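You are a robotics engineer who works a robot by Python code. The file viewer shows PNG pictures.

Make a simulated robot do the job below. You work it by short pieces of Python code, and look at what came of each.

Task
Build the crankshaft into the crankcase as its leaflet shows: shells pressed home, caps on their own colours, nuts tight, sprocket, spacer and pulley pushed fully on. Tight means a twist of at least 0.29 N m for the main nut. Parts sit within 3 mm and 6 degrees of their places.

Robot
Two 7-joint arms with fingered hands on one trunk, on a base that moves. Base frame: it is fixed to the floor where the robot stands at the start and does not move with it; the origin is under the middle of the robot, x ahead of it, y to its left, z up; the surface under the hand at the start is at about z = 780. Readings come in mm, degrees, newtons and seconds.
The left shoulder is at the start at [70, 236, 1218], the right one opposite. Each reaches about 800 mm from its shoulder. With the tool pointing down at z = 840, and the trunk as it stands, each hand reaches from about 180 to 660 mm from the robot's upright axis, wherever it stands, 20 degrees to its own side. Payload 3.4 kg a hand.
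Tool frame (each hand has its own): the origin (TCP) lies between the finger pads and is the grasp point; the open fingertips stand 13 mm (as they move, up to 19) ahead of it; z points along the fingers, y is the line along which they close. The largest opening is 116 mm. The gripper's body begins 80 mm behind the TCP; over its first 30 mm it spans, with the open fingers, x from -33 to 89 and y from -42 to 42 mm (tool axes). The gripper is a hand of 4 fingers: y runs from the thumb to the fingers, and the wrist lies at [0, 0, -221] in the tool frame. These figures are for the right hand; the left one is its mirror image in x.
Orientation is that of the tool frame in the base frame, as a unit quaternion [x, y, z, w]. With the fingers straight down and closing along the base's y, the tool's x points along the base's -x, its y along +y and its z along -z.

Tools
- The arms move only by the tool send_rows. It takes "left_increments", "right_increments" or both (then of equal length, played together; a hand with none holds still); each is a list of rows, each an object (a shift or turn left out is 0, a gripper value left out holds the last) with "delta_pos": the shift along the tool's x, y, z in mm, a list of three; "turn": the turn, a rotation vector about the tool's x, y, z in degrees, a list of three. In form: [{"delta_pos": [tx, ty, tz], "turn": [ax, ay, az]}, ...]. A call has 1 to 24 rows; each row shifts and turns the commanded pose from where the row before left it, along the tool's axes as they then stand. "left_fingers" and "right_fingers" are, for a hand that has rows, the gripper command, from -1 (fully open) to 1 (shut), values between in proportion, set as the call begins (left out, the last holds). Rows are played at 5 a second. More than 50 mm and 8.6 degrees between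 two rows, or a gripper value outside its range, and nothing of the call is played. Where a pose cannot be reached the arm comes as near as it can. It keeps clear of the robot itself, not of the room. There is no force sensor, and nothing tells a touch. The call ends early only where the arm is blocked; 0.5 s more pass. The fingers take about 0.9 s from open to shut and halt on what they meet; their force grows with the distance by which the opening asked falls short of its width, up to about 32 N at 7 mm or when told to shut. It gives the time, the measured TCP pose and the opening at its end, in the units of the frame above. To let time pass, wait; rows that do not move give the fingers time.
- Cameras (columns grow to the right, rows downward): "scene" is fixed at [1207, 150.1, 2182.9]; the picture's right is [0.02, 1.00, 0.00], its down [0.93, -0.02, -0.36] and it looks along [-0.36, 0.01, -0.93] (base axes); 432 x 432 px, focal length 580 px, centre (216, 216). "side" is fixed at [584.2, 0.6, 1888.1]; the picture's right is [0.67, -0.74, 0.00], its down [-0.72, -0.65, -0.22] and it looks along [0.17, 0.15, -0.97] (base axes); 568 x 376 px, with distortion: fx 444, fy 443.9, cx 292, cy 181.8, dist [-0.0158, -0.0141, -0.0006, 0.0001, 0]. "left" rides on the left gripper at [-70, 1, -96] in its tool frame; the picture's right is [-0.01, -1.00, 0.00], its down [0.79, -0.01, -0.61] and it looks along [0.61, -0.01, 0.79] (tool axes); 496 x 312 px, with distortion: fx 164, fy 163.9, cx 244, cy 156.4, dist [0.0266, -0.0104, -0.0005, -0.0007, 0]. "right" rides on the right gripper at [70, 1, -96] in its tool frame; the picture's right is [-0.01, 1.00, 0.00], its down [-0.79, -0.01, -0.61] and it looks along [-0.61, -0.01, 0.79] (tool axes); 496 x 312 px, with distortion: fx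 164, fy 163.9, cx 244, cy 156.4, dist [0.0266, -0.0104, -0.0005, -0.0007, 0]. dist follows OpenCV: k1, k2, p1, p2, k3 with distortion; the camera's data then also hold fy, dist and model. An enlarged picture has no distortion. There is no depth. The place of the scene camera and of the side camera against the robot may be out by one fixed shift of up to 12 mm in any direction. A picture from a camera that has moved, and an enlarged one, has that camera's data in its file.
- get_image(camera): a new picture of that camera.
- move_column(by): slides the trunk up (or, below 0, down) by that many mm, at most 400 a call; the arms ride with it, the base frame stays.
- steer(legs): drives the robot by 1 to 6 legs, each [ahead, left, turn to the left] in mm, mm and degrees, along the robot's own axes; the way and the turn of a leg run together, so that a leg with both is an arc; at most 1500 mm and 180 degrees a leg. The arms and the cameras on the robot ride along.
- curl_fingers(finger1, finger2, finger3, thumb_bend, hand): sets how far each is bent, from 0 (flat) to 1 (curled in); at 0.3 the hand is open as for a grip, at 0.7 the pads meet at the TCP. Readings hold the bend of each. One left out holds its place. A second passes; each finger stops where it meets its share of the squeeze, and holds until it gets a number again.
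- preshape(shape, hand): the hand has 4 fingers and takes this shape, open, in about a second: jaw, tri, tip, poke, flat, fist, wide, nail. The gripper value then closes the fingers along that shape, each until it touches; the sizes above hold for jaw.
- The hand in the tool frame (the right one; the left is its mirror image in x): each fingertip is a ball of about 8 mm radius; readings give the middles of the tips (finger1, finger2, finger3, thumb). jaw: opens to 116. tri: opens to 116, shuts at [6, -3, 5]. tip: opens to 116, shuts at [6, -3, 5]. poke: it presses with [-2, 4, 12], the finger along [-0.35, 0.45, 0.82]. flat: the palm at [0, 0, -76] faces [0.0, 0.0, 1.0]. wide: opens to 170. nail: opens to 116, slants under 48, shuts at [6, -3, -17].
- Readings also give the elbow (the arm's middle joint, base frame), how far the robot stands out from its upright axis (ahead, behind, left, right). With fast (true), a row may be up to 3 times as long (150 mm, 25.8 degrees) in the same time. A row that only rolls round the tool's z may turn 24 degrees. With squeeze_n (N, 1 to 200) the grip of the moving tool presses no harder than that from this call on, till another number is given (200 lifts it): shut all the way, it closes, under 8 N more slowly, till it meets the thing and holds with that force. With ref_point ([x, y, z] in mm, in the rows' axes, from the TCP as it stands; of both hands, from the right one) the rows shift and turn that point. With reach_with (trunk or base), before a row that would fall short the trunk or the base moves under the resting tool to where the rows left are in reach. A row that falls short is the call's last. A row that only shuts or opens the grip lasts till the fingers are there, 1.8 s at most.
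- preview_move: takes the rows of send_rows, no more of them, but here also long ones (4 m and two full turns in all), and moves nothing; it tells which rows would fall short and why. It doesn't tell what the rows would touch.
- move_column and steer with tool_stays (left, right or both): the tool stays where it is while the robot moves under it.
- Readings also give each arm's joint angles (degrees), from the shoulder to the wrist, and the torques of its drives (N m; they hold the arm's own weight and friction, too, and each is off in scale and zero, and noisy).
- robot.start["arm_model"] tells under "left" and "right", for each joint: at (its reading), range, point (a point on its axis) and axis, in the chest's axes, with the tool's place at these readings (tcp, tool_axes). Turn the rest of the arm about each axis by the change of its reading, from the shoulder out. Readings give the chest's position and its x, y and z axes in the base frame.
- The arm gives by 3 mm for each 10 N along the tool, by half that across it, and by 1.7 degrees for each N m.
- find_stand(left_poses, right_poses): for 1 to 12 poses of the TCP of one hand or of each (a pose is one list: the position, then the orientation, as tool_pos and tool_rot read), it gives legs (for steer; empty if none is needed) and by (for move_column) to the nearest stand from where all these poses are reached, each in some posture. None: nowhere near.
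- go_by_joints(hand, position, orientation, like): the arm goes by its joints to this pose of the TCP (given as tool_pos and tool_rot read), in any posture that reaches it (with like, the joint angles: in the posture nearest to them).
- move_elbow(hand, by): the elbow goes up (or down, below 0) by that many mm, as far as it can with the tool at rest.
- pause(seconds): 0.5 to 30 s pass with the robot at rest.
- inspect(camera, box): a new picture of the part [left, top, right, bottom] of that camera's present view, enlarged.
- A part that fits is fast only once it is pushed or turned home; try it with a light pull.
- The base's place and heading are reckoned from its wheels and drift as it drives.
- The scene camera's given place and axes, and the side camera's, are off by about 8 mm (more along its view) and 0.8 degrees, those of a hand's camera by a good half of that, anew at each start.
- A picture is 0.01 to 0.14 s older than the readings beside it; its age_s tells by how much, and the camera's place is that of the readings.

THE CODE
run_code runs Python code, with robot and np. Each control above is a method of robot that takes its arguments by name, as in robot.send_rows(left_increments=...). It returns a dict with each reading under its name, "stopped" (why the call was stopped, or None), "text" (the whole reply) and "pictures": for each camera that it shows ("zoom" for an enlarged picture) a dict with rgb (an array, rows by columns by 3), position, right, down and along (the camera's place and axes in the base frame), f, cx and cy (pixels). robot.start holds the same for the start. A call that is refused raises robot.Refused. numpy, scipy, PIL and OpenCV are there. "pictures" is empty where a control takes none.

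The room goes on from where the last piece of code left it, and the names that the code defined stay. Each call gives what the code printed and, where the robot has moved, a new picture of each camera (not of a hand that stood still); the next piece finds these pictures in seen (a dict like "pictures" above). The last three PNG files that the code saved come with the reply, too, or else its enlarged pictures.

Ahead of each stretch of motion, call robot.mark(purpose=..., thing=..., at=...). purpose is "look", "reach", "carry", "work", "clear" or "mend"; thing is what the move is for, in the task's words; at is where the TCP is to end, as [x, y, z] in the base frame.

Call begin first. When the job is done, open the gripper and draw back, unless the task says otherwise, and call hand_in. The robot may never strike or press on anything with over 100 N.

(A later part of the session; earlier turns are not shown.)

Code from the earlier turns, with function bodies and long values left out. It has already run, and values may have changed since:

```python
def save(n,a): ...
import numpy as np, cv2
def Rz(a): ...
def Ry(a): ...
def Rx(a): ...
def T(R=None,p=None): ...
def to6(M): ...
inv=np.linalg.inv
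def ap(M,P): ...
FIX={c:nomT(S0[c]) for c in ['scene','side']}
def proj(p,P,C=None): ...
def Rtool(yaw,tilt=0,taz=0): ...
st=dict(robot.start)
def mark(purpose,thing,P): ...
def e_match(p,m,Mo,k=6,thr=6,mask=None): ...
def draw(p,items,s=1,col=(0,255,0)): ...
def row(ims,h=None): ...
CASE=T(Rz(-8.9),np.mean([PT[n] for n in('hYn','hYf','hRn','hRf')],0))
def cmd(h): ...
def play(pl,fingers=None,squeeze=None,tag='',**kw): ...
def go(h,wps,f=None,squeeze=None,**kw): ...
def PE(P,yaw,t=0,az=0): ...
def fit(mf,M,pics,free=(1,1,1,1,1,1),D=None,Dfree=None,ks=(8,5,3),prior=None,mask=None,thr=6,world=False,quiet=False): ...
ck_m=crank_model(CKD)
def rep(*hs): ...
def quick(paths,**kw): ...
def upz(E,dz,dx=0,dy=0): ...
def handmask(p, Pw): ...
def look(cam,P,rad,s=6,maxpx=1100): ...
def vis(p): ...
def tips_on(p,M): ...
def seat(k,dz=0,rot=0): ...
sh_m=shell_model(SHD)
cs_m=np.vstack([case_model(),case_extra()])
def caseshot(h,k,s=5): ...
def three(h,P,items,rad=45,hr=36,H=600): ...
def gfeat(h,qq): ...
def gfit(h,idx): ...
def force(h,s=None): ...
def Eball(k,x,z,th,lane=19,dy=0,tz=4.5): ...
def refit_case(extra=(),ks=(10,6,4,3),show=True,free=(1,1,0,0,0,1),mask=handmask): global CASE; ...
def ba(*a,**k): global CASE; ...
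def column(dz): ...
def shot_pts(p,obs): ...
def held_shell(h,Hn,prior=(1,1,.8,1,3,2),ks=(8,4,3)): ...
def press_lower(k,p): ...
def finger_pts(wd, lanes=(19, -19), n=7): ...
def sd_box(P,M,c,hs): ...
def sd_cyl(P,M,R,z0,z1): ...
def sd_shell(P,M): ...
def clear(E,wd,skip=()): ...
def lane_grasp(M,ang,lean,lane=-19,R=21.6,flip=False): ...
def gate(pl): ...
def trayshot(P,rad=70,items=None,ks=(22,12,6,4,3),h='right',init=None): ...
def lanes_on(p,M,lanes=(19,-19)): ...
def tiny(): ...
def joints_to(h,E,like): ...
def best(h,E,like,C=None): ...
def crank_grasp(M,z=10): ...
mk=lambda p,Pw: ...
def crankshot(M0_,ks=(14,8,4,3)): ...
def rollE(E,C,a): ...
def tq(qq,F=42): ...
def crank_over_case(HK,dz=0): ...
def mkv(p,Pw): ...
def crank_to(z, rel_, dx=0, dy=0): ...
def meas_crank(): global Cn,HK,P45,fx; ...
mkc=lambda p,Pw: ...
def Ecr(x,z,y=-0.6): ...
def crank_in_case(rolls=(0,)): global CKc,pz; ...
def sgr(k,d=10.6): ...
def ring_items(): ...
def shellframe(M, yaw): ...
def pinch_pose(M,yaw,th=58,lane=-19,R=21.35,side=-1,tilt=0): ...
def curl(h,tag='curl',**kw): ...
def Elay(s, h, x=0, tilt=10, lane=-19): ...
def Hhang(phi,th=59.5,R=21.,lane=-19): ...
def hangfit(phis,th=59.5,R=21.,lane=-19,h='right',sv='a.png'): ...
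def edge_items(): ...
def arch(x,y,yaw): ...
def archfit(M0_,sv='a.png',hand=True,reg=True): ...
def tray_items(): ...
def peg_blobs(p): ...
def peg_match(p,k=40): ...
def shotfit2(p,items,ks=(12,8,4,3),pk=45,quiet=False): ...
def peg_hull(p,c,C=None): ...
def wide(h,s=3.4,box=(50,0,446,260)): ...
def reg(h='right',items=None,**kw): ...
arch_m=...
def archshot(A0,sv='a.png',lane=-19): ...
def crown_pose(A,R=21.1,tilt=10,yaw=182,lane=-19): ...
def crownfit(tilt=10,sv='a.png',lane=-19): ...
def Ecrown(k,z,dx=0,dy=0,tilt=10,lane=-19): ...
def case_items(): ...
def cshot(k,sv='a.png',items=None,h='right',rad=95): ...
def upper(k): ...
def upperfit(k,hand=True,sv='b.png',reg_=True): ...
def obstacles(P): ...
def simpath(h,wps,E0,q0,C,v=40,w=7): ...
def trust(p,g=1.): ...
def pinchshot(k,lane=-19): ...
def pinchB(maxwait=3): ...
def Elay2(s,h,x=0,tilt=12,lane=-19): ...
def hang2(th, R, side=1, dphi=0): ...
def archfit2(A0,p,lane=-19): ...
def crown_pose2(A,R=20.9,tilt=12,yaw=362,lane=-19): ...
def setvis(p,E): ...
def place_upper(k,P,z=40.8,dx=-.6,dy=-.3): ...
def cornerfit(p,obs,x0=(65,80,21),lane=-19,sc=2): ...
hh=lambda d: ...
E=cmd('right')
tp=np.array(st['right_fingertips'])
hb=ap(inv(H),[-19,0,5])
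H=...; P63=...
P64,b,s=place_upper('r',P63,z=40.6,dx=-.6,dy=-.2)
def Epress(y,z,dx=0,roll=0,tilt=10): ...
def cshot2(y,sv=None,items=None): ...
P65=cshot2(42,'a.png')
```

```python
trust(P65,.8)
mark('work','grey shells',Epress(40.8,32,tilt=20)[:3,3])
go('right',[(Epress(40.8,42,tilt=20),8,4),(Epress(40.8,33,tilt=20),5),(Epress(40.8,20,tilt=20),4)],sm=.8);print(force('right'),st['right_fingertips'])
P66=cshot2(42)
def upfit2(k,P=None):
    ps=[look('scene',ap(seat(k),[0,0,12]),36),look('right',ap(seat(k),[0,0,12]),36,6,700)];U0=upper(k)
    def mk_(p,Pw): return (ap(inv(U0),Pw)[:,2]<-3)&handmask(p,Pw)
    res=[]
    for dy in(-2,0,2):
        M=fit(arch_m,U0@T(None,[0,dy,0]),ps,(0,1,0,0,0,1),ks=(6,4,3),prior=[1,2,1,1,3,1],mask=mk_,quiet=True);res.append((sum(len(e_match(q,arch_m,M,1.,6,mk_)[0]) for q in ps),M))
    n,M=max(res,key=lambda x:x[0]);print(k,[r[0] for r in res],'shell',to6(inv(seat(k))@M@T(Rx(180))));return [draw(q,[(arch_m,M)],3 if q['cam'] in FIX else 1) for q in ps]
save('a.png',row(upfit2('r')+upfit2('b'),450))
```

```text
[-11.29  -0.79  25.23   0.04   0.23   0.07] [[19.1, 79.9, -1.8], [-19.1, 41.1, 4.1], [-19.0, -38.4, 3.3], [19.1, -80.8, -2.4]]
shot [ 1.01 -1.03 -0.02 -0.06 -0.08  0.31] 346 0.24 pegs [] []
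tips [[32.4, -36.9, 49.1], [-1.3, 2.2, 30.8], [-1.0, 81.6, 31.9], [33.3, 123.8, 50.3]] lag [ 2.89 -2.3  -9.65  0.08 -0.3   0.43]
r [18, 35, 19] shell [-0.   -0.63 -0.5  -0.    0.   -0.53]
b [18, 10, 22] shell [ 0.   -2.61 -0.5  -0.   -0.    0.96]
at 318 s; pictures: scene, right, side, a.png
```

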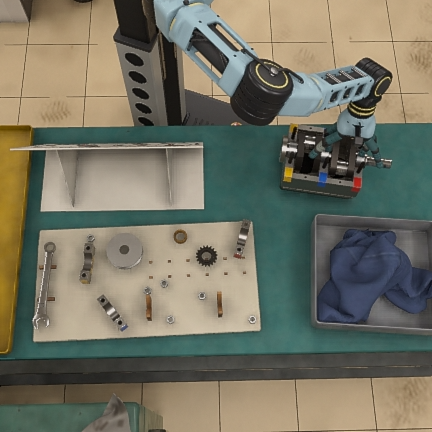

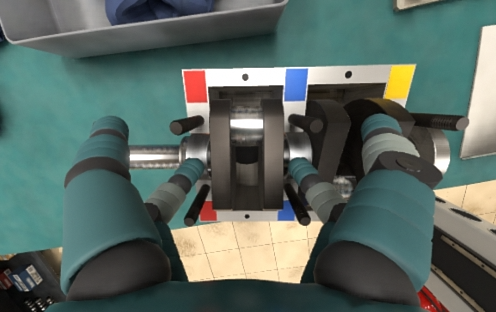

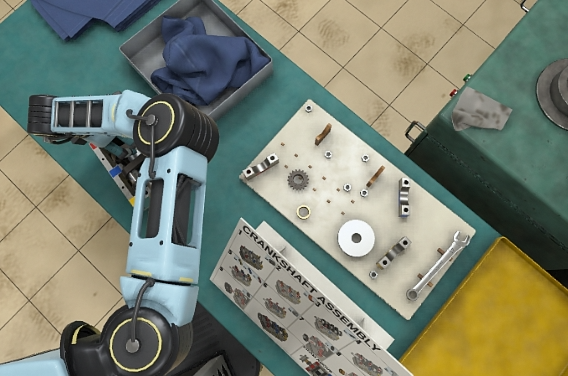

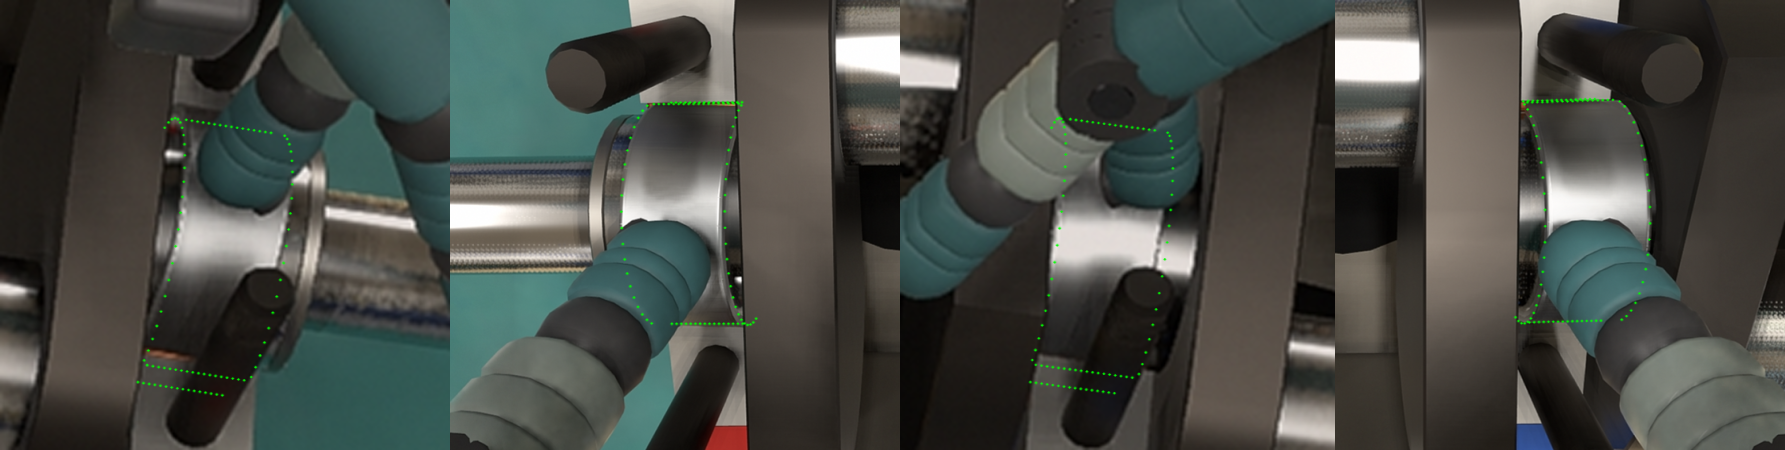

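```python
mark('reach','grey shells',Epress(-43,32,tilt=20)[:3,3])
go('right',[(Epress(40,50,tilt=20),12),(Epress(30,58,tilt=20),12),(Epress(-35,58,tilt=20),22),(Epress(-43.3,40,tilt=20),10)],sm=1.2)
P67=cshot2(-42)
save('a.png',row(upfit2('y')+upfit2('b'),450));r_=upfit2('r')
```

```text
shot [ 1.26 -0.98  0.22 -0.03 -0.    0.27] 325 0.21 pegs [] []
tips [[34.2, -122.0, 57.7], [1.1, -83.3, 38.8], [1.8, -0.5, 38.9], [35.1, 38.7, 58.5]] lag [ 0.63 -1.32  2.   -0.08  0.16  0.38]
y [23, 28, 8] shell [ 0.    0.79 -0.5  -0.   -0.   -0.32]
b [21, 11, 26] shell [-0.   -2.94 -0.5  -0.   -0.   -0.24]
r [13, 27, 24] shell [-0.   -1.49 -0.5  -0.    0.   -2.59]
at 321 s; pictures: scene, right, side, a.png
```

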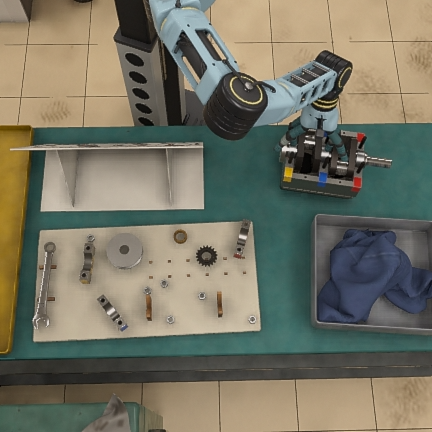

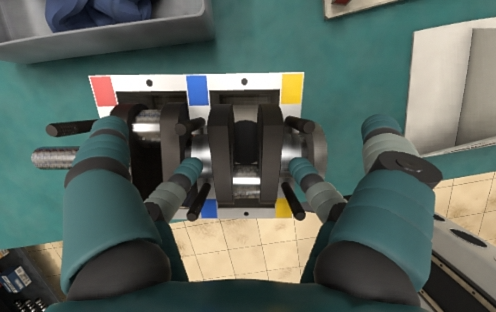

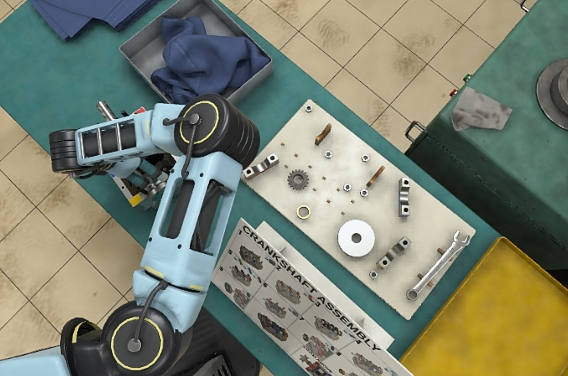

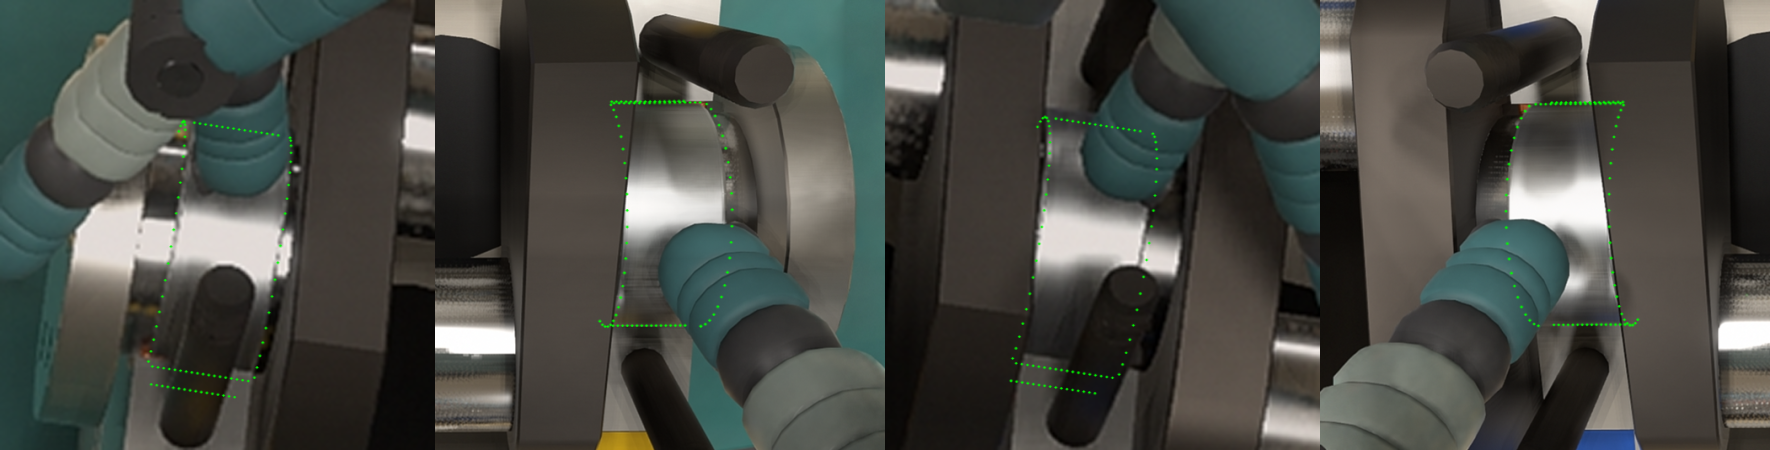

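```python
trust(P67,.8)
tp=np.array(st['right_fingertips']);print(tp[1:3]);yb=-tp[2,1]
mark('work','grey shell',Epress(4-yb,30,tilt=20)[:3,3])
go('right',[(Epress(1.8-yb,35,roll=-3.5,tilt=20),3),(Epress(1.8-yb,29.5,roll=-3.5,tilt=20),2.5),(Epress(6.3-yb,29.5,roll=-3.5,tilt=20),1.5)],sm=.5);print(force('right'))
P68=cshot2(-42)
save('a.png',row(upfit2('y')+upfit2('b'),450))
```

```text
[[-18.8  41.4   4.5]
 [-18.6 -41.4   4.6]]
[-4.18 -2.39  8.97 -0.59  0.27 -0.19]
shot [ 1.86 -1.17 -0.34 -0.06 -0.05  0.29] 331 0.22 pegs [] []
tips [[33.1, -114.6, 55.8], [-0.3, -76.9, 35.3], [1.0, 3.5, 30.4], [33.4, 46.0, 49.0]] lag [ 0.95  0.9  -3.13  0.78 -0.31  0.44]
y [16, 19, 7] shell [ 0.    0.53 -0.5  -0.   -0.    0.01]
b [31, 29, 14] shell [-0.    1.82 -0.5  -0.   -0.    0.25]
at 323 s; pictures: scene, right, side, a.png
```

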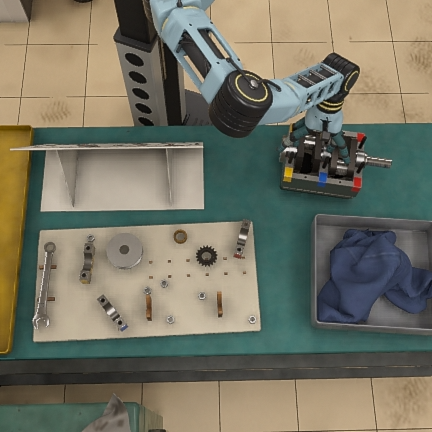

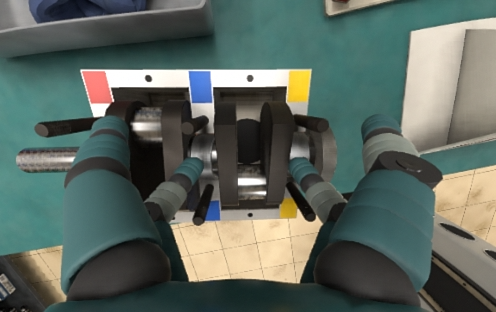

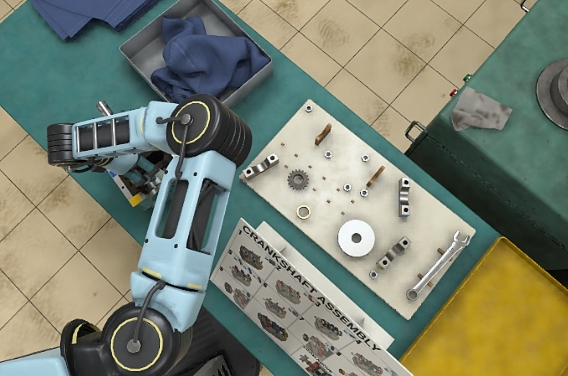

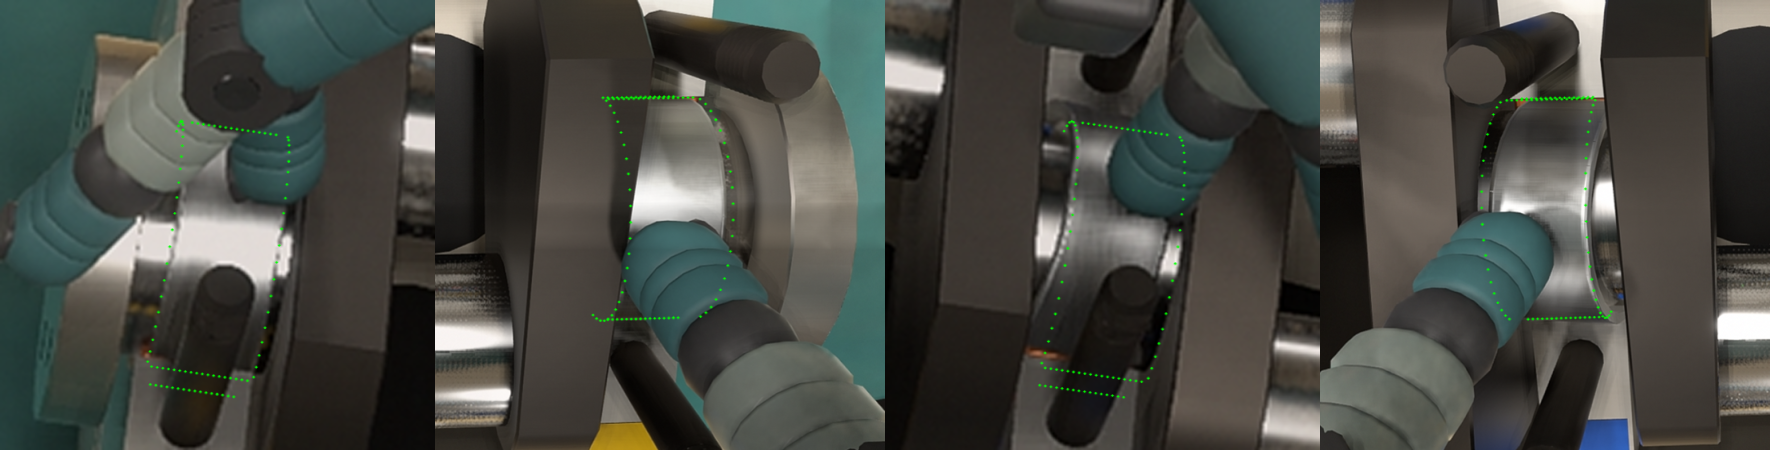

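```python
def upfit3(k,inits=((0,0,0),),free=(0,1,1,1,0,1),cams=('scene','right'),rad=30):
    ps=[look(c,ap(seat(k),[0,0,12]),rad,6,700) for c in cams]
    def mk_(p,Pw): return handmask(p,Pw) if p['cam'] not in FIX else handmask(p,Pw)
    res=[]
    for dy,dz,rx in inits:
        U0=seat(k)@T(Rx(rx),[0,dy,dz])@T(Rx(180))
        M=fit(sh_m,U0,ps,free,ks=(6,4,3),prior=[1,2,1,5,3,1],mask=mk_,quiet=True);res.append((sum(len(e_match(q,sh_m,M,1.,6,mk_)[0]) for q in ps),M));print(res[-1][0],to6(inv(seat(k))@M@T(Rx(180))))
    n,M=max(res,key=lambda x:x[0]);return ps,M
ps,M=upfit3('b',((-2.9,1.5,-12),(-2.5,1,-8),(-1,1,-8),(0,0,0),(-2,2,-15)))
save('a.png',row([draw(q,[(sh_m,M)],4 if q['cam'] in FIX else 1.5) for q in ps],750))
save('b.png',row([cv2.resize(q['rgb'],None,fx=4,fy=4,interpolation=cv2.INTER_CUBIC) for q in ps],750))
```

```text
68 [  0.    -2.8    0.9  -11.14  -0.08  -0.81]
74 [-0.   -2.02  1.18 -7.22 -0.02 -0.31]
63 [ 0.   -1.62  1.37 -8.71 -0.   -0.03]
65 [ 0.    0.12 -0.26 -1.65  0.   -1.58]
47 [  0.    -1.88   1.48 -12.19   0.02   0.16]
at 323 s; pictures: a.png, b.png
```

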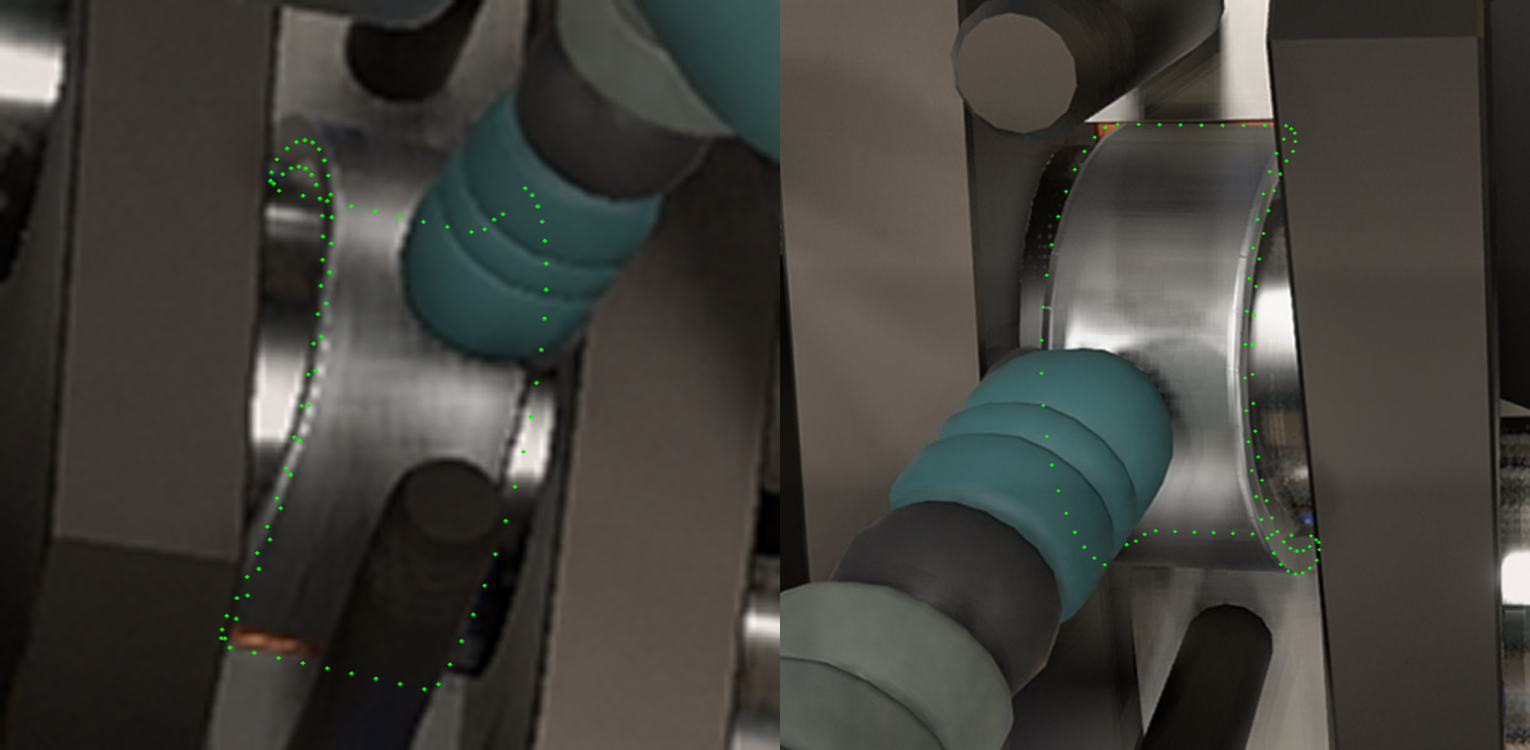

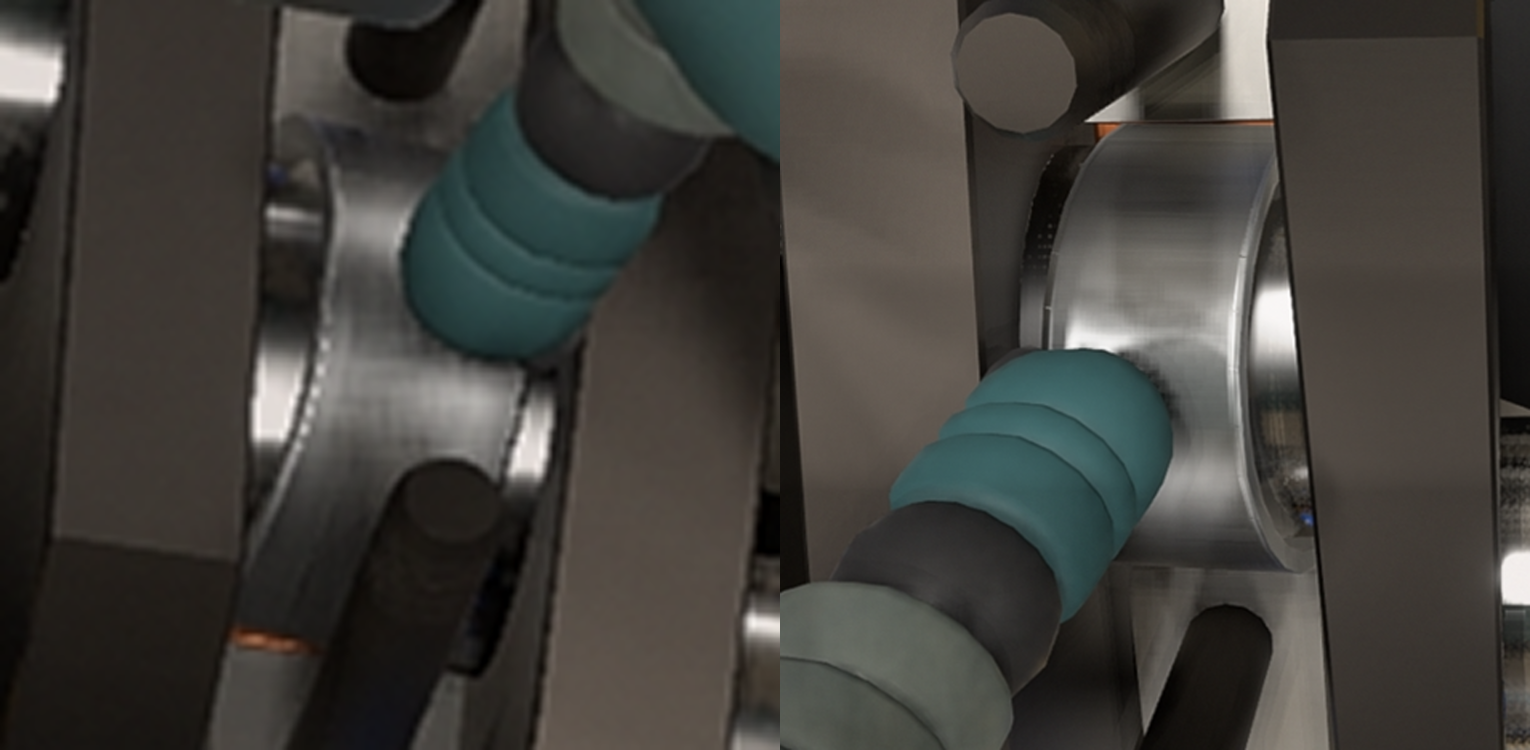

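```python
trust(P68,0)
y2=np.array(st['right_fingertips'])[1,1];print(y2)
# finger 2 alone: its nail stands 6.3 mm on the yellow side of its ball
def Ef2(yn,z,roll=3.5,tilt=20,dx=0): 
    return CASE@T(Rtool(270),[dx,yn+6.3,z])@T(Rx(roll))@T(Ry(tilt))@T(None,[19,-y2,-5])
def Ef3(yn,z,roll=-3.5,tilt=20,dx=0):
    y3=np.array(st['right_fingertips'])[2,1];return CASE@T(Rtool(270),[dx,yn-6.3,z])@T(Rx(roll))@T(Ry(tilt))@T(None,[19,-y3,-5])
mark('work','grey shell',Ef2(-85,31)[:3,3])
go('right',[(Epress(3-yb,37,roll=-3.5,tilt=20),3),(Ef2(-85.5,36),3,3),(Ef2(-85.5,31),3),(Ef2(-85.5,21.5),3.5)],sm=.6);print(force('right'))
P69=cshot2(-42)
ps,M=upfit3('y',((1,0,0),(0,0,0),(2,1,0)));ps2,M2=upfit3('b',((-2.5,0,0),(-1.5,0,0),(-2,1,-6)))
save('a.png',row([draw(q,[(sh_m,M)],3 if q['cam'] in FIX else 1) for q in ps]+[draw(q,[(sh_m,M2)],3 if q['cam'] in FIX else 1) for q in ps2],450))
```

```text
41.4
[-14.33  -0.44  18.79   0.38   0.72   0.59]
shot [ 1.39 -0.15  0.2  -0.07 -0.05  0.34] 355 0.2 pegs [] []
tips [[34.0, -119.0, 47.0], [0.0, -80.9, 30.0], [0.6, 3.9, 32.6], [33.1, 41.5, 54.8]] lag [ 2.62 -0.11 -6.75 -0.77 -0.26 -0.53]
34 [ 0.    1.58 -0.34  2.06  0.   -0.78]
36 [ 0.    1.18  3.08  0.06  0.   -2.14]
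32 [ 0.    2.16  0.75  1.03  0.   -0.26]
38 [-0.   -1.3   6.62  7.85 -0.    2.17]
36 [-0.   -1.27  6.76  7.96 -0.    1.98]
19 [-0.   -2.    3.26 -4.98  0.02  0.4 ]
at 325 s; pictures: scene, right, side, a.png
```

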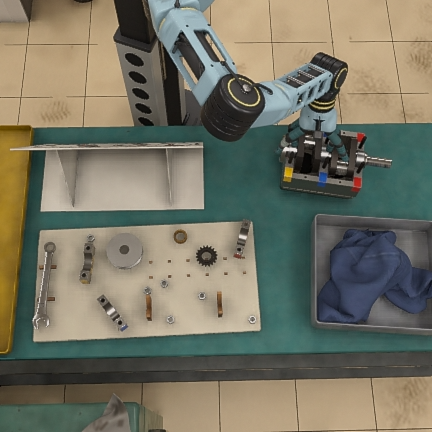

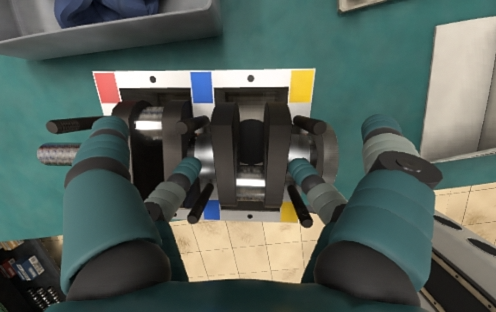

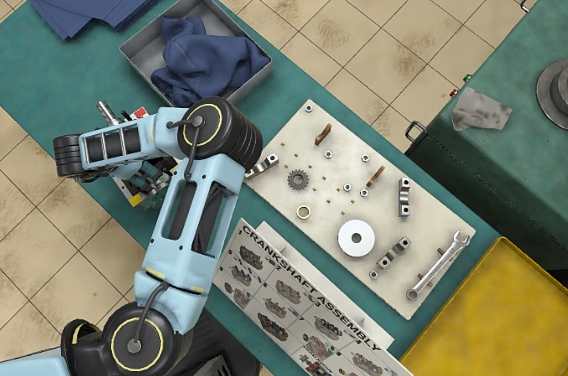

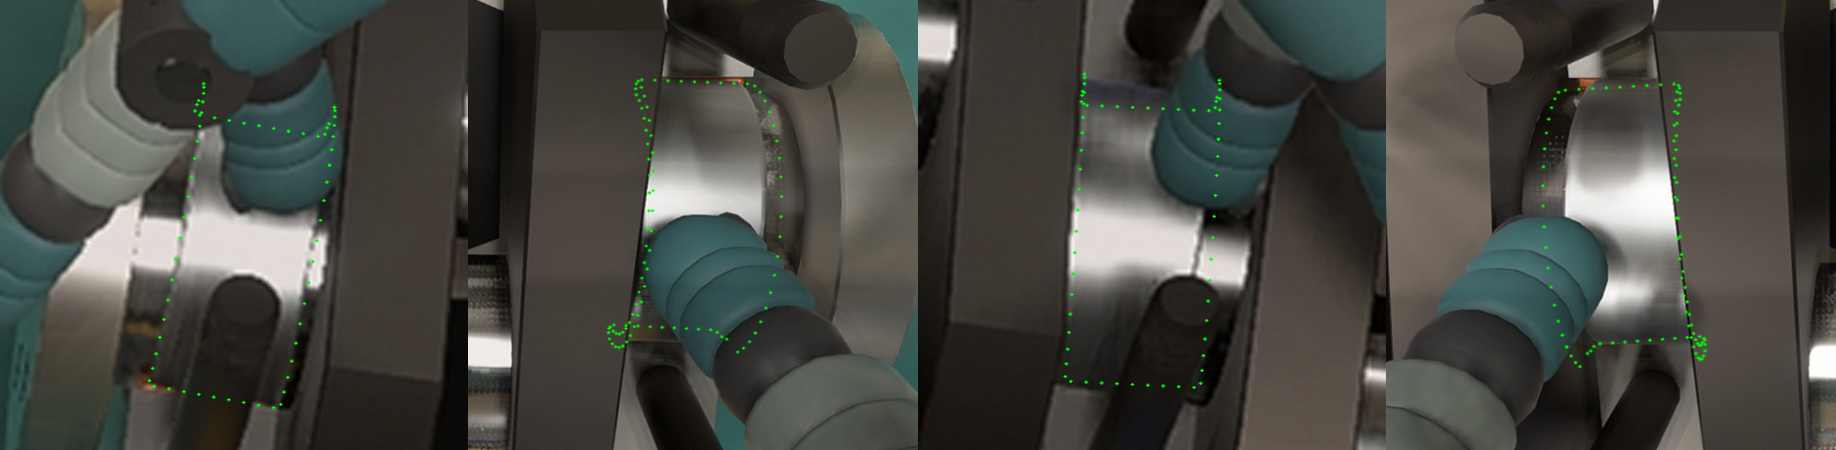

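```python
trust(P69,0)
mark('reach','grey shell',Ef2(-10.5,33)[:3,3])
go('right',[(Ef2(-85.5,50),12),(Ef2(-75,60),12),(Ef2(-18,60),22),(Ef2(-10.6,38),10)],sm=1.2)
y2=np.array(st['right_fingertips'])[1,1];print(y2)
P70=cshot2(37)
save('a.png',row(upfit2('b')+upfit2('r'),450))
```

```text
42.5
shot [ 1.13 -0.85  0.3  -0.09  0.04  0.36] 359 0.21 pegs [] []
tips [[32.4, -43.7, 56.7], [-1.3, -5.2, 40.3], [-0.4, 79.6, 44.2], [32.2, 116.7, 67.1]] lag [-0.43 -0.34 -1.94  0.01 -0.02  0.02]
b [24, 11, 19] shell [-0.    2.37 -0.5  -0.   -0.    0.01]
r [20, 24, 33] shell [-0.   -1.29 -0.5  -0.   -0.   -2.05]
at 328 s; pictures: scene, right, side, a.png
```

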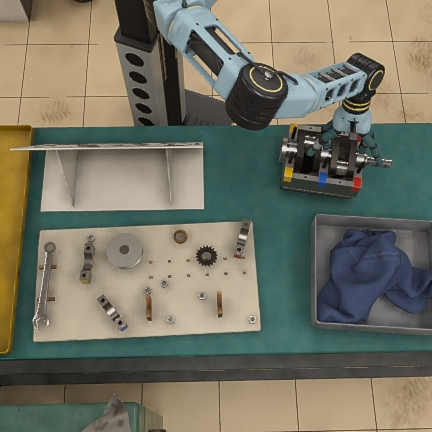

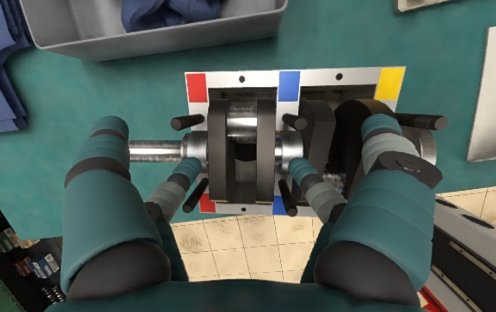

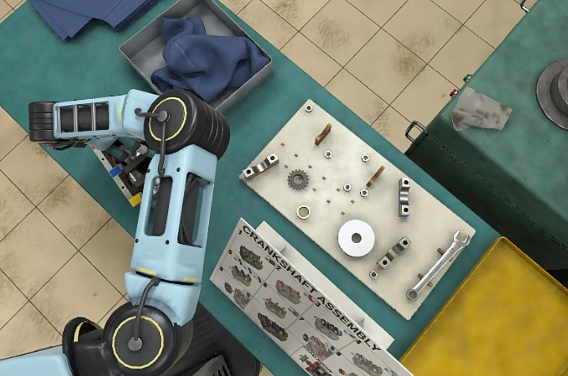

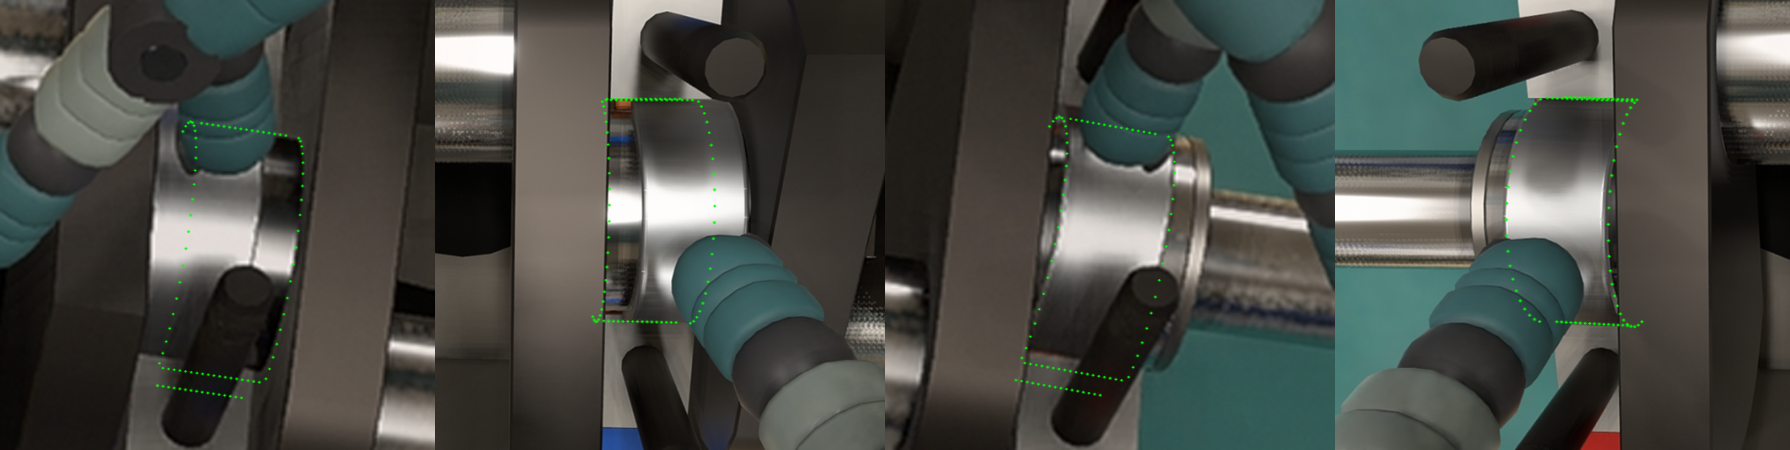

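```python
def upfit2(k,dys=(-4,-3,-2,-1,0,1,2,3),cams=('scene','right')):
    ps=[look(c,ap(seat(k),[0,0,12]),36,6,700) for c in cams];U0=upper(k)
    def mk_(p,Pw): return (ap(inv(U0),Pw)[:,2]<-3)&handmask(p,Pw)
    # score by the picture's gradient across both rims
    def score(M):
        s=0
        for q in ps:
            g=cv2.GaussianBlur(q['rgb'].astype(np.float32).mean(2),(0,0),.8)
            for y in(-1,1):
                a=np.radians(np.arange(-60,61,4));Pw=lambda d:ap(M,np.c_[22.3*np.sin(a),np.full(len(a),y*9.05+d),-22.3*np.cos(a)])
                ok=handmask(q,Pw(0));u1,u2=proj(q,Pw(-.35)),proj(q,Pw(.35))
                f=lambda u:cv2.remap(g,u[:,:1].astype(np.float32),u[:,1:].astype(np.float32),cv2.INTER_LINEAR).ravel()
                s+=np.sqrt(np.abs(f(u1)-f(u2)))[ok].sum()
        return s
    ys=np.arange(-5,5.01,.2);sc=[max(score(U0@T(Rz(r_),[0,-y,0])) for r_ in(-1.5,0,1.5)) for y in ys];y=ys[int(np.argmax(sc))]
    M=U0@T(None,[0,-y,0]);print(k,'y %.1f'%y,np.round(sc[::3]).astype(int));return [draw(q,[(arch_m,M)],3 if q['cam'] in FIX else 1) for q in ps]
save('a.png',row(upfit2('b')+upfit2('r'),450));_=upfit2('y',cams=('scene',))
```

```text
b y -3.8 [249 327 468 416 320 203 186 171 150 161 167 227 369 341 224 159 189]
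r y -1.2 [119 166 181 193 230 321 437 401 291 192 173 181 221 284 152 133 224]
y y 1.0 [190 192 127 114 111 108  91 114 160 225 293 221 208 173 138 141 127]
at 328 s; pictures: a.png
```

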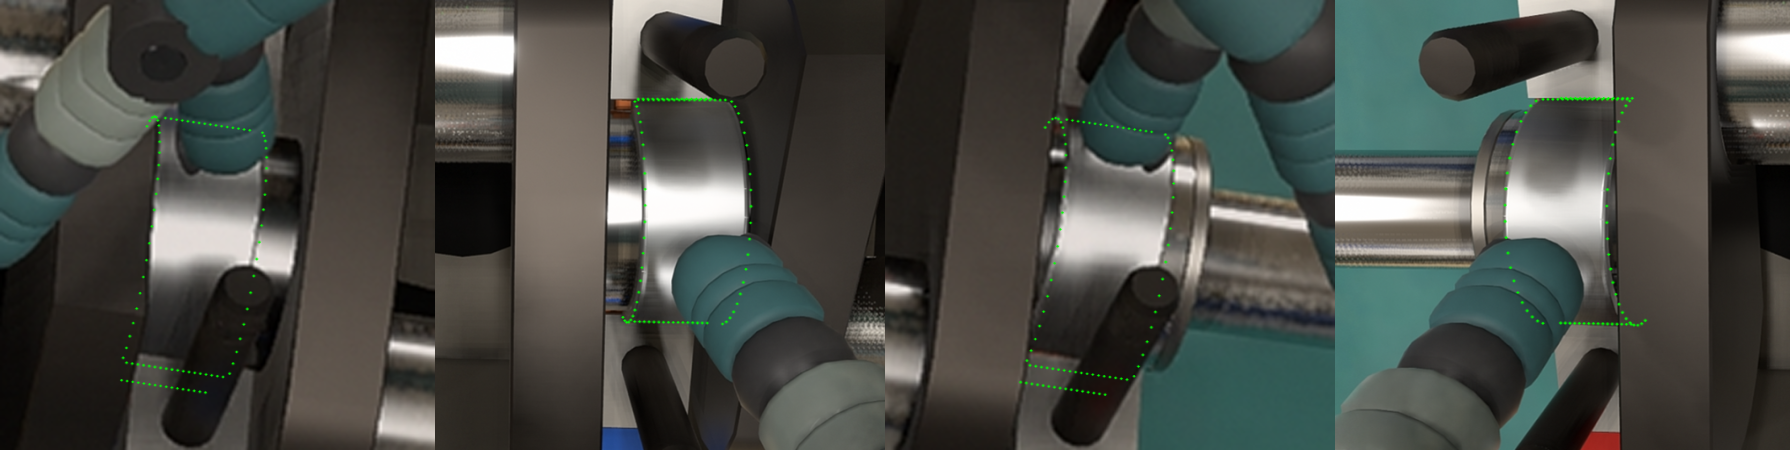

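```python
trust(P70,1)
E=cmd('right');sh_=lambda dx,dy,dz:CASE@T(None,[dx,dy,dz])@inv(CASE)@E
mark('work','grey shell',sh_(0,4,-8)[:3,3])
go('right',[(sh_(1,0.2,-7),3),(sh_(1,0.2,-10.3),2),(sh_(1,4.8,-10.3),1.5)],sm=.5);print(force('right'))
P71=cshot2(37)
ims=upfit2('b');save('a.png',row(ims,640))
```

```text
[-4.15 -1.61  6.82 -0.15  0.27  0.2 ]
shot [ 2.4  -1.92  0.52 -0.11 -0.24  0.23] 294 0.29 pegs [] []
tips [[34.9, -39.6, 48.1], [0.8, -4.2, 30.4], [1.7, 83.5, 34.7], [34.5, 120.8, 57.1]] lag [ 1.6   0.72 -0.63 -0.44 -0.39 -0.25]
b y -4.0 [241 304 416 344 271 196 188 176 178 180 191 276 350 290 145 161 185]
at 330 s; pictures: scene, right, side, a.png
```

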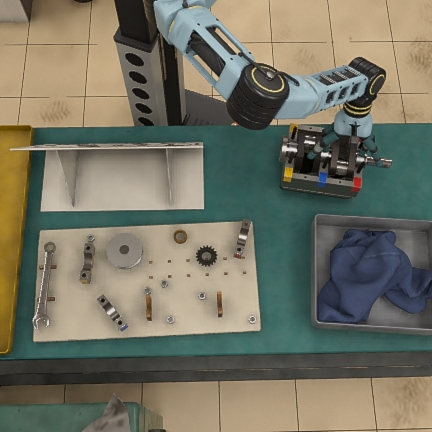

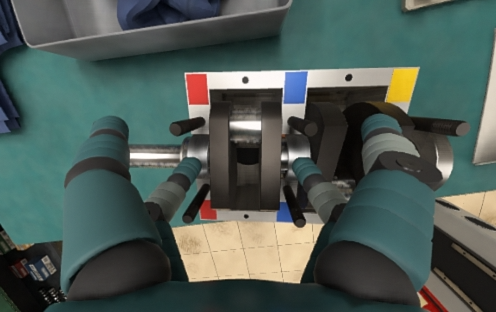

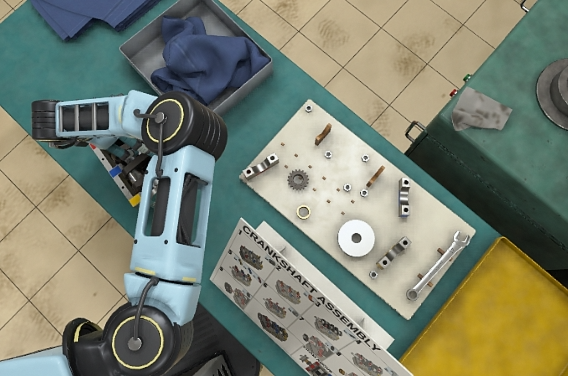

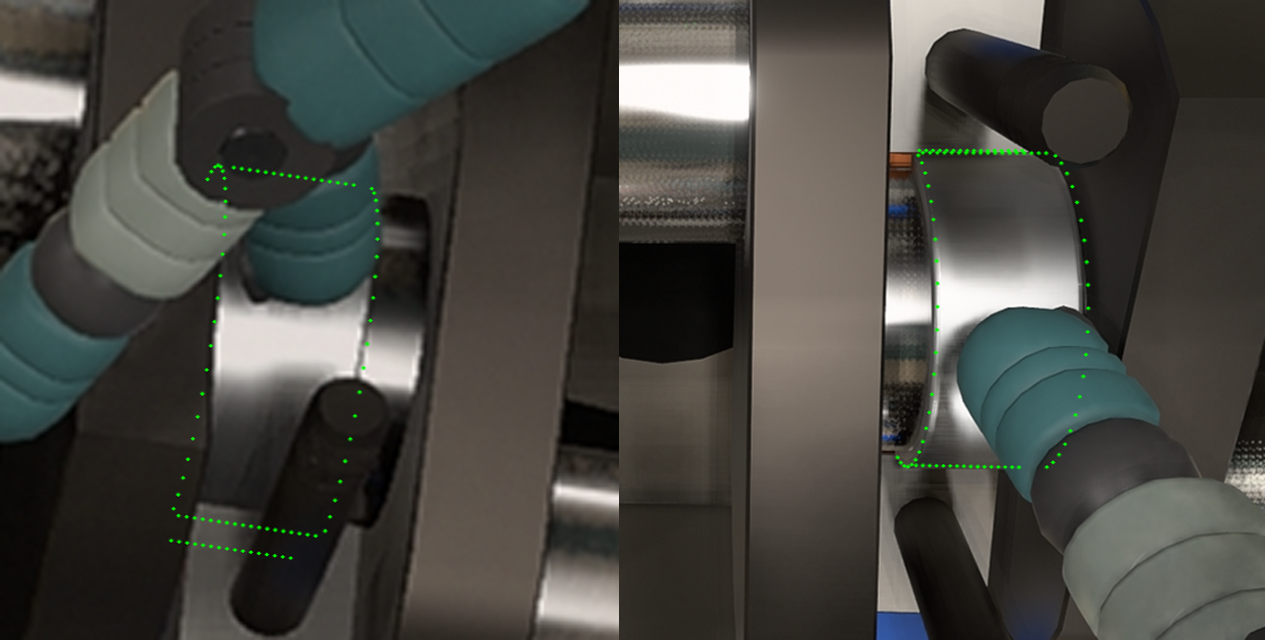

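```python
go('right',[(sh_(1,9.8,-9.6),1.6)],sm=.5);print(force('right'),st['right_fingertips'])
P71=cshot2(37)
ims=upfit2('b');save('a.png',row(ims,640))
```

```text
[-3.38 -1.57  6.75 -0.19  0.42  0.11] [[19.1, 79.9, -1.8], [-18.7, 49.9, 6.2], [-18.6, -42.4, 5.8], [19.1, -80.8, -2.4]]
shot [ 2.48 -0.82  0.75 -0.07 -0.02  0.29] 358 0.22 pegs [] []
tips [[34.7, -33.6, 48.5], [1.8, -2.6, 29.8], [1.7, 89.6, 35.0], [34.4, 126.9, 57.5]] lag [ 1.39 -0.3  -0.3  -0.46 -0.16 -0.22]
b y -3.8 [235 269 403 392 340 246 227 189 181 180 198 275 335 256 162 168 189]
at 331 s; pictures: scene, right, side, a.png
```

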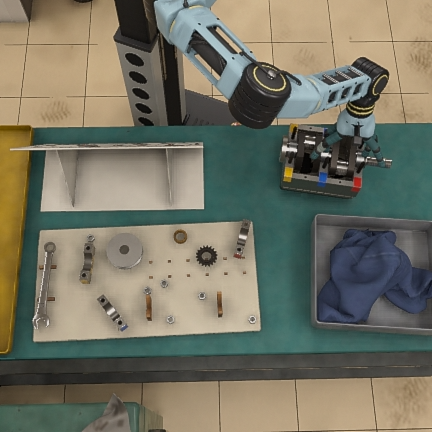

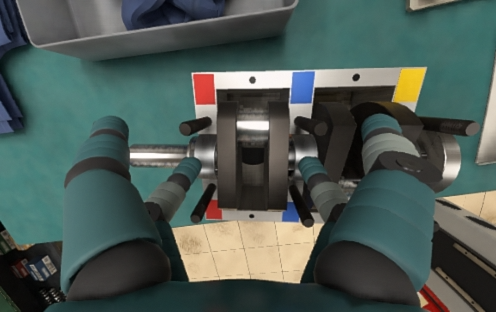

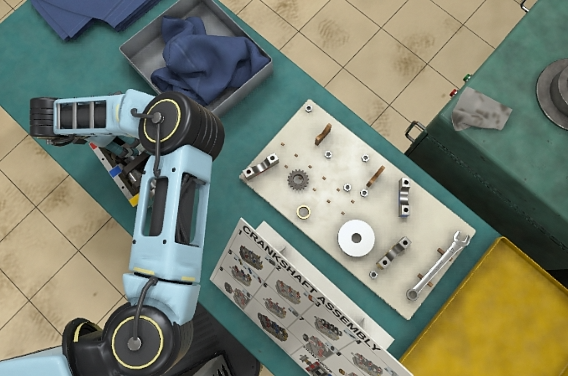

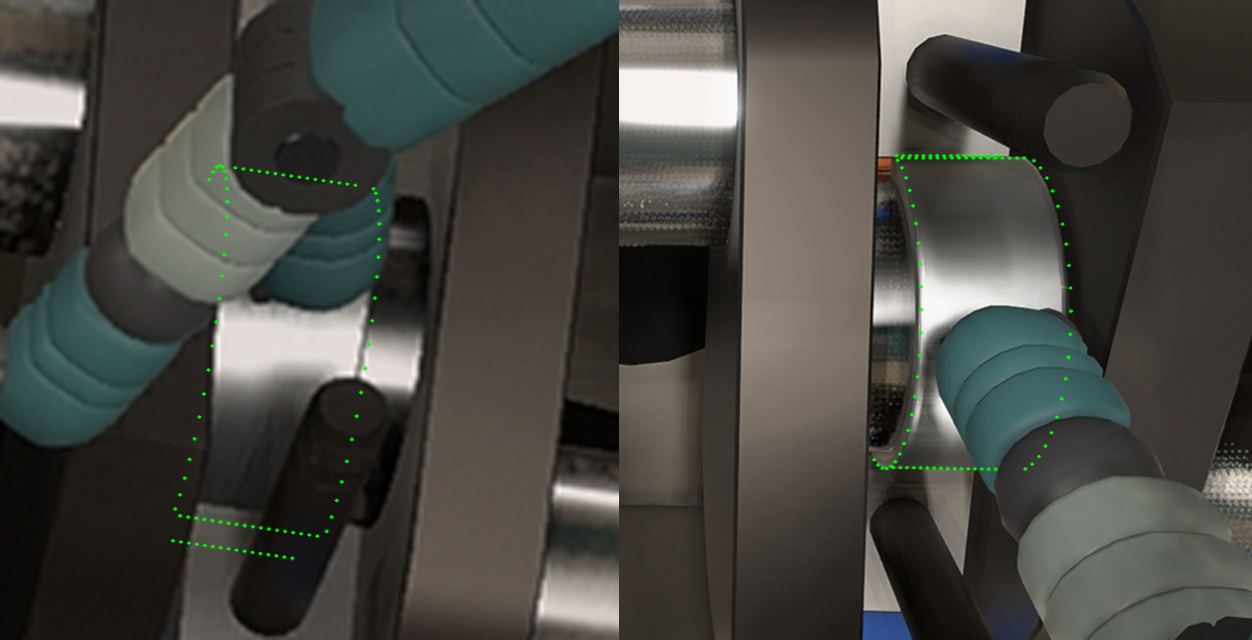

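```python
print(st['right_bend'])
b2=st['right_bend'][1]
curl('right',finger2=round(b2+.036,3));print(force('right'),st['right_fingertips'],st['right_bend'])
P71=cshot2(37)
ims=upfit2('b');save('a.png',row(ims,640))
```

```text
[0.15, 0.41, 0.47, 0.11]
[-3.65 -0.24  8.26  0.06  0.47  0.09] [[19.1, 79.9, -1.8], [-18.9, 43.2, 6.9], [-18.6, -42.4, 5.8], [19.1, -80.8, -2.4]] [0.15, 0.45, 0.47, 0.11]
shot [ 2.11 -1.53  0.44 -0.15 -1.24 -0.03] 195 0.38 pegs [] []
tips [[34.0, -33.9, 49.8], [0.6, 3.6, 31.3], [0.1, 89.0, 36.8], [33.0, 126.6, 58.4]] lag [ 0.76  0.04 -2.13 -0.51 -1.41 -0.52]
b y -2.8 [139 175 292 337 356 251 196 173 184 184 202 275 271 193 140 142 172]
at 333 s; pictures: scene, side, a.png
```

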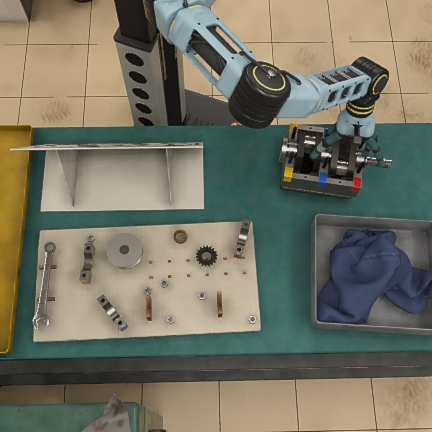

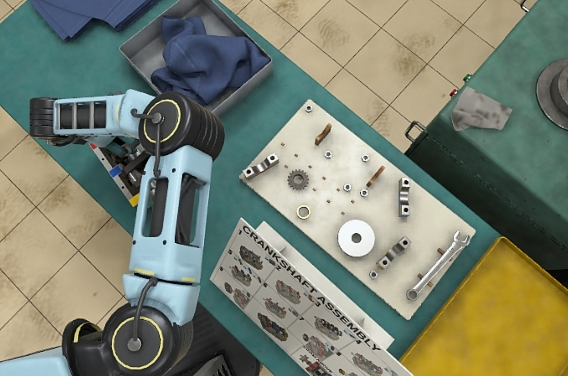

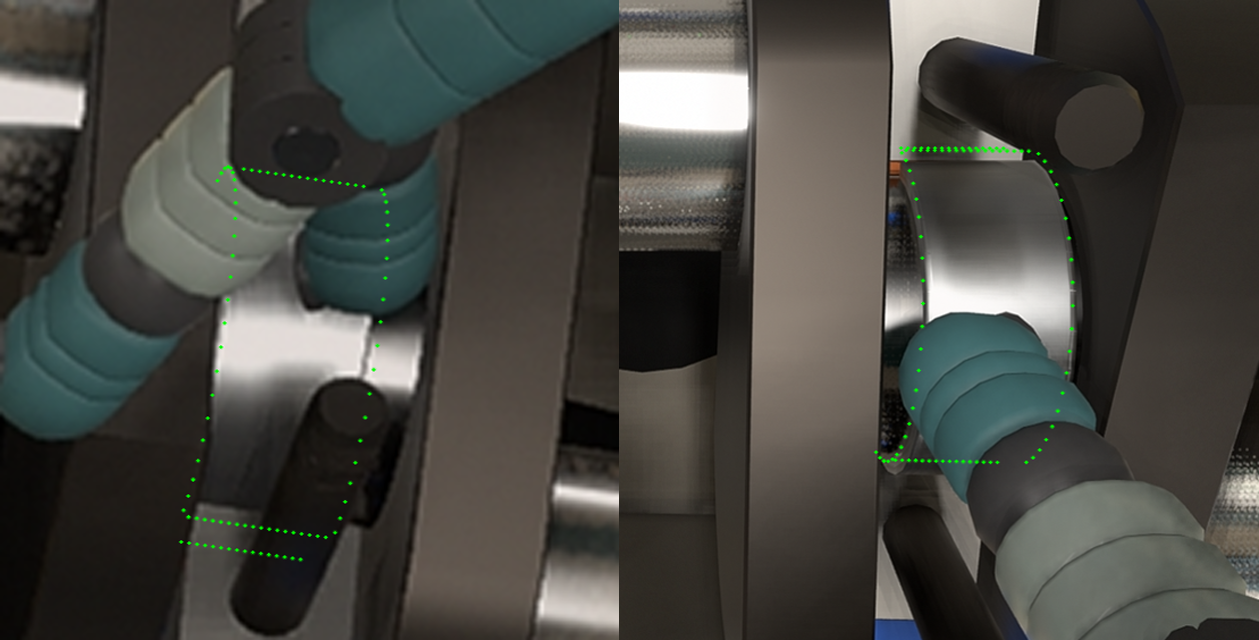

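```python
def Ef2b(yb,z,y2,roll=3.5,tilt=20,dx=0): return CASE@T(Rtool(270),[dx,yb,z])@T(Rx(roll))@T(Ry(tilt))@T(None,[19,-y2,-5])
mark('mend','grey shell',Ef2b(-5.5,30,67.4)[:3,3])
go('right',[(upz(cmd('right'),12),8),(Ef2b(-5.4,41,67.4),10)],sm=1)
curl('right',finger2=.29);tp=np.array(st['right_fingertips']);print(tp[1])
P72=cshot2(55);ims=upfit2('b');save('a.png',row(ims,500))
```

```text
[-18.7  66.    3.5]
shot [ 1.7  -0.85  1.55  0.01 -0.    0.32] 335 0.2 pegs [] []
tips [[34.7, -19.1, 57.8], [1.0, -4.1, 40.8], [1.9, 104.3, 45.4], [34.5, 141.3, 68.4]] lag [ 0.55  0.1   2.04  0.07 -0.05  0.05]
b y -3.2 [185 230 294 412 332 244 234 200 199 233 262 293 297 229 191 211 234]
at 335 s; pictures: scene, right, side, a.png
```

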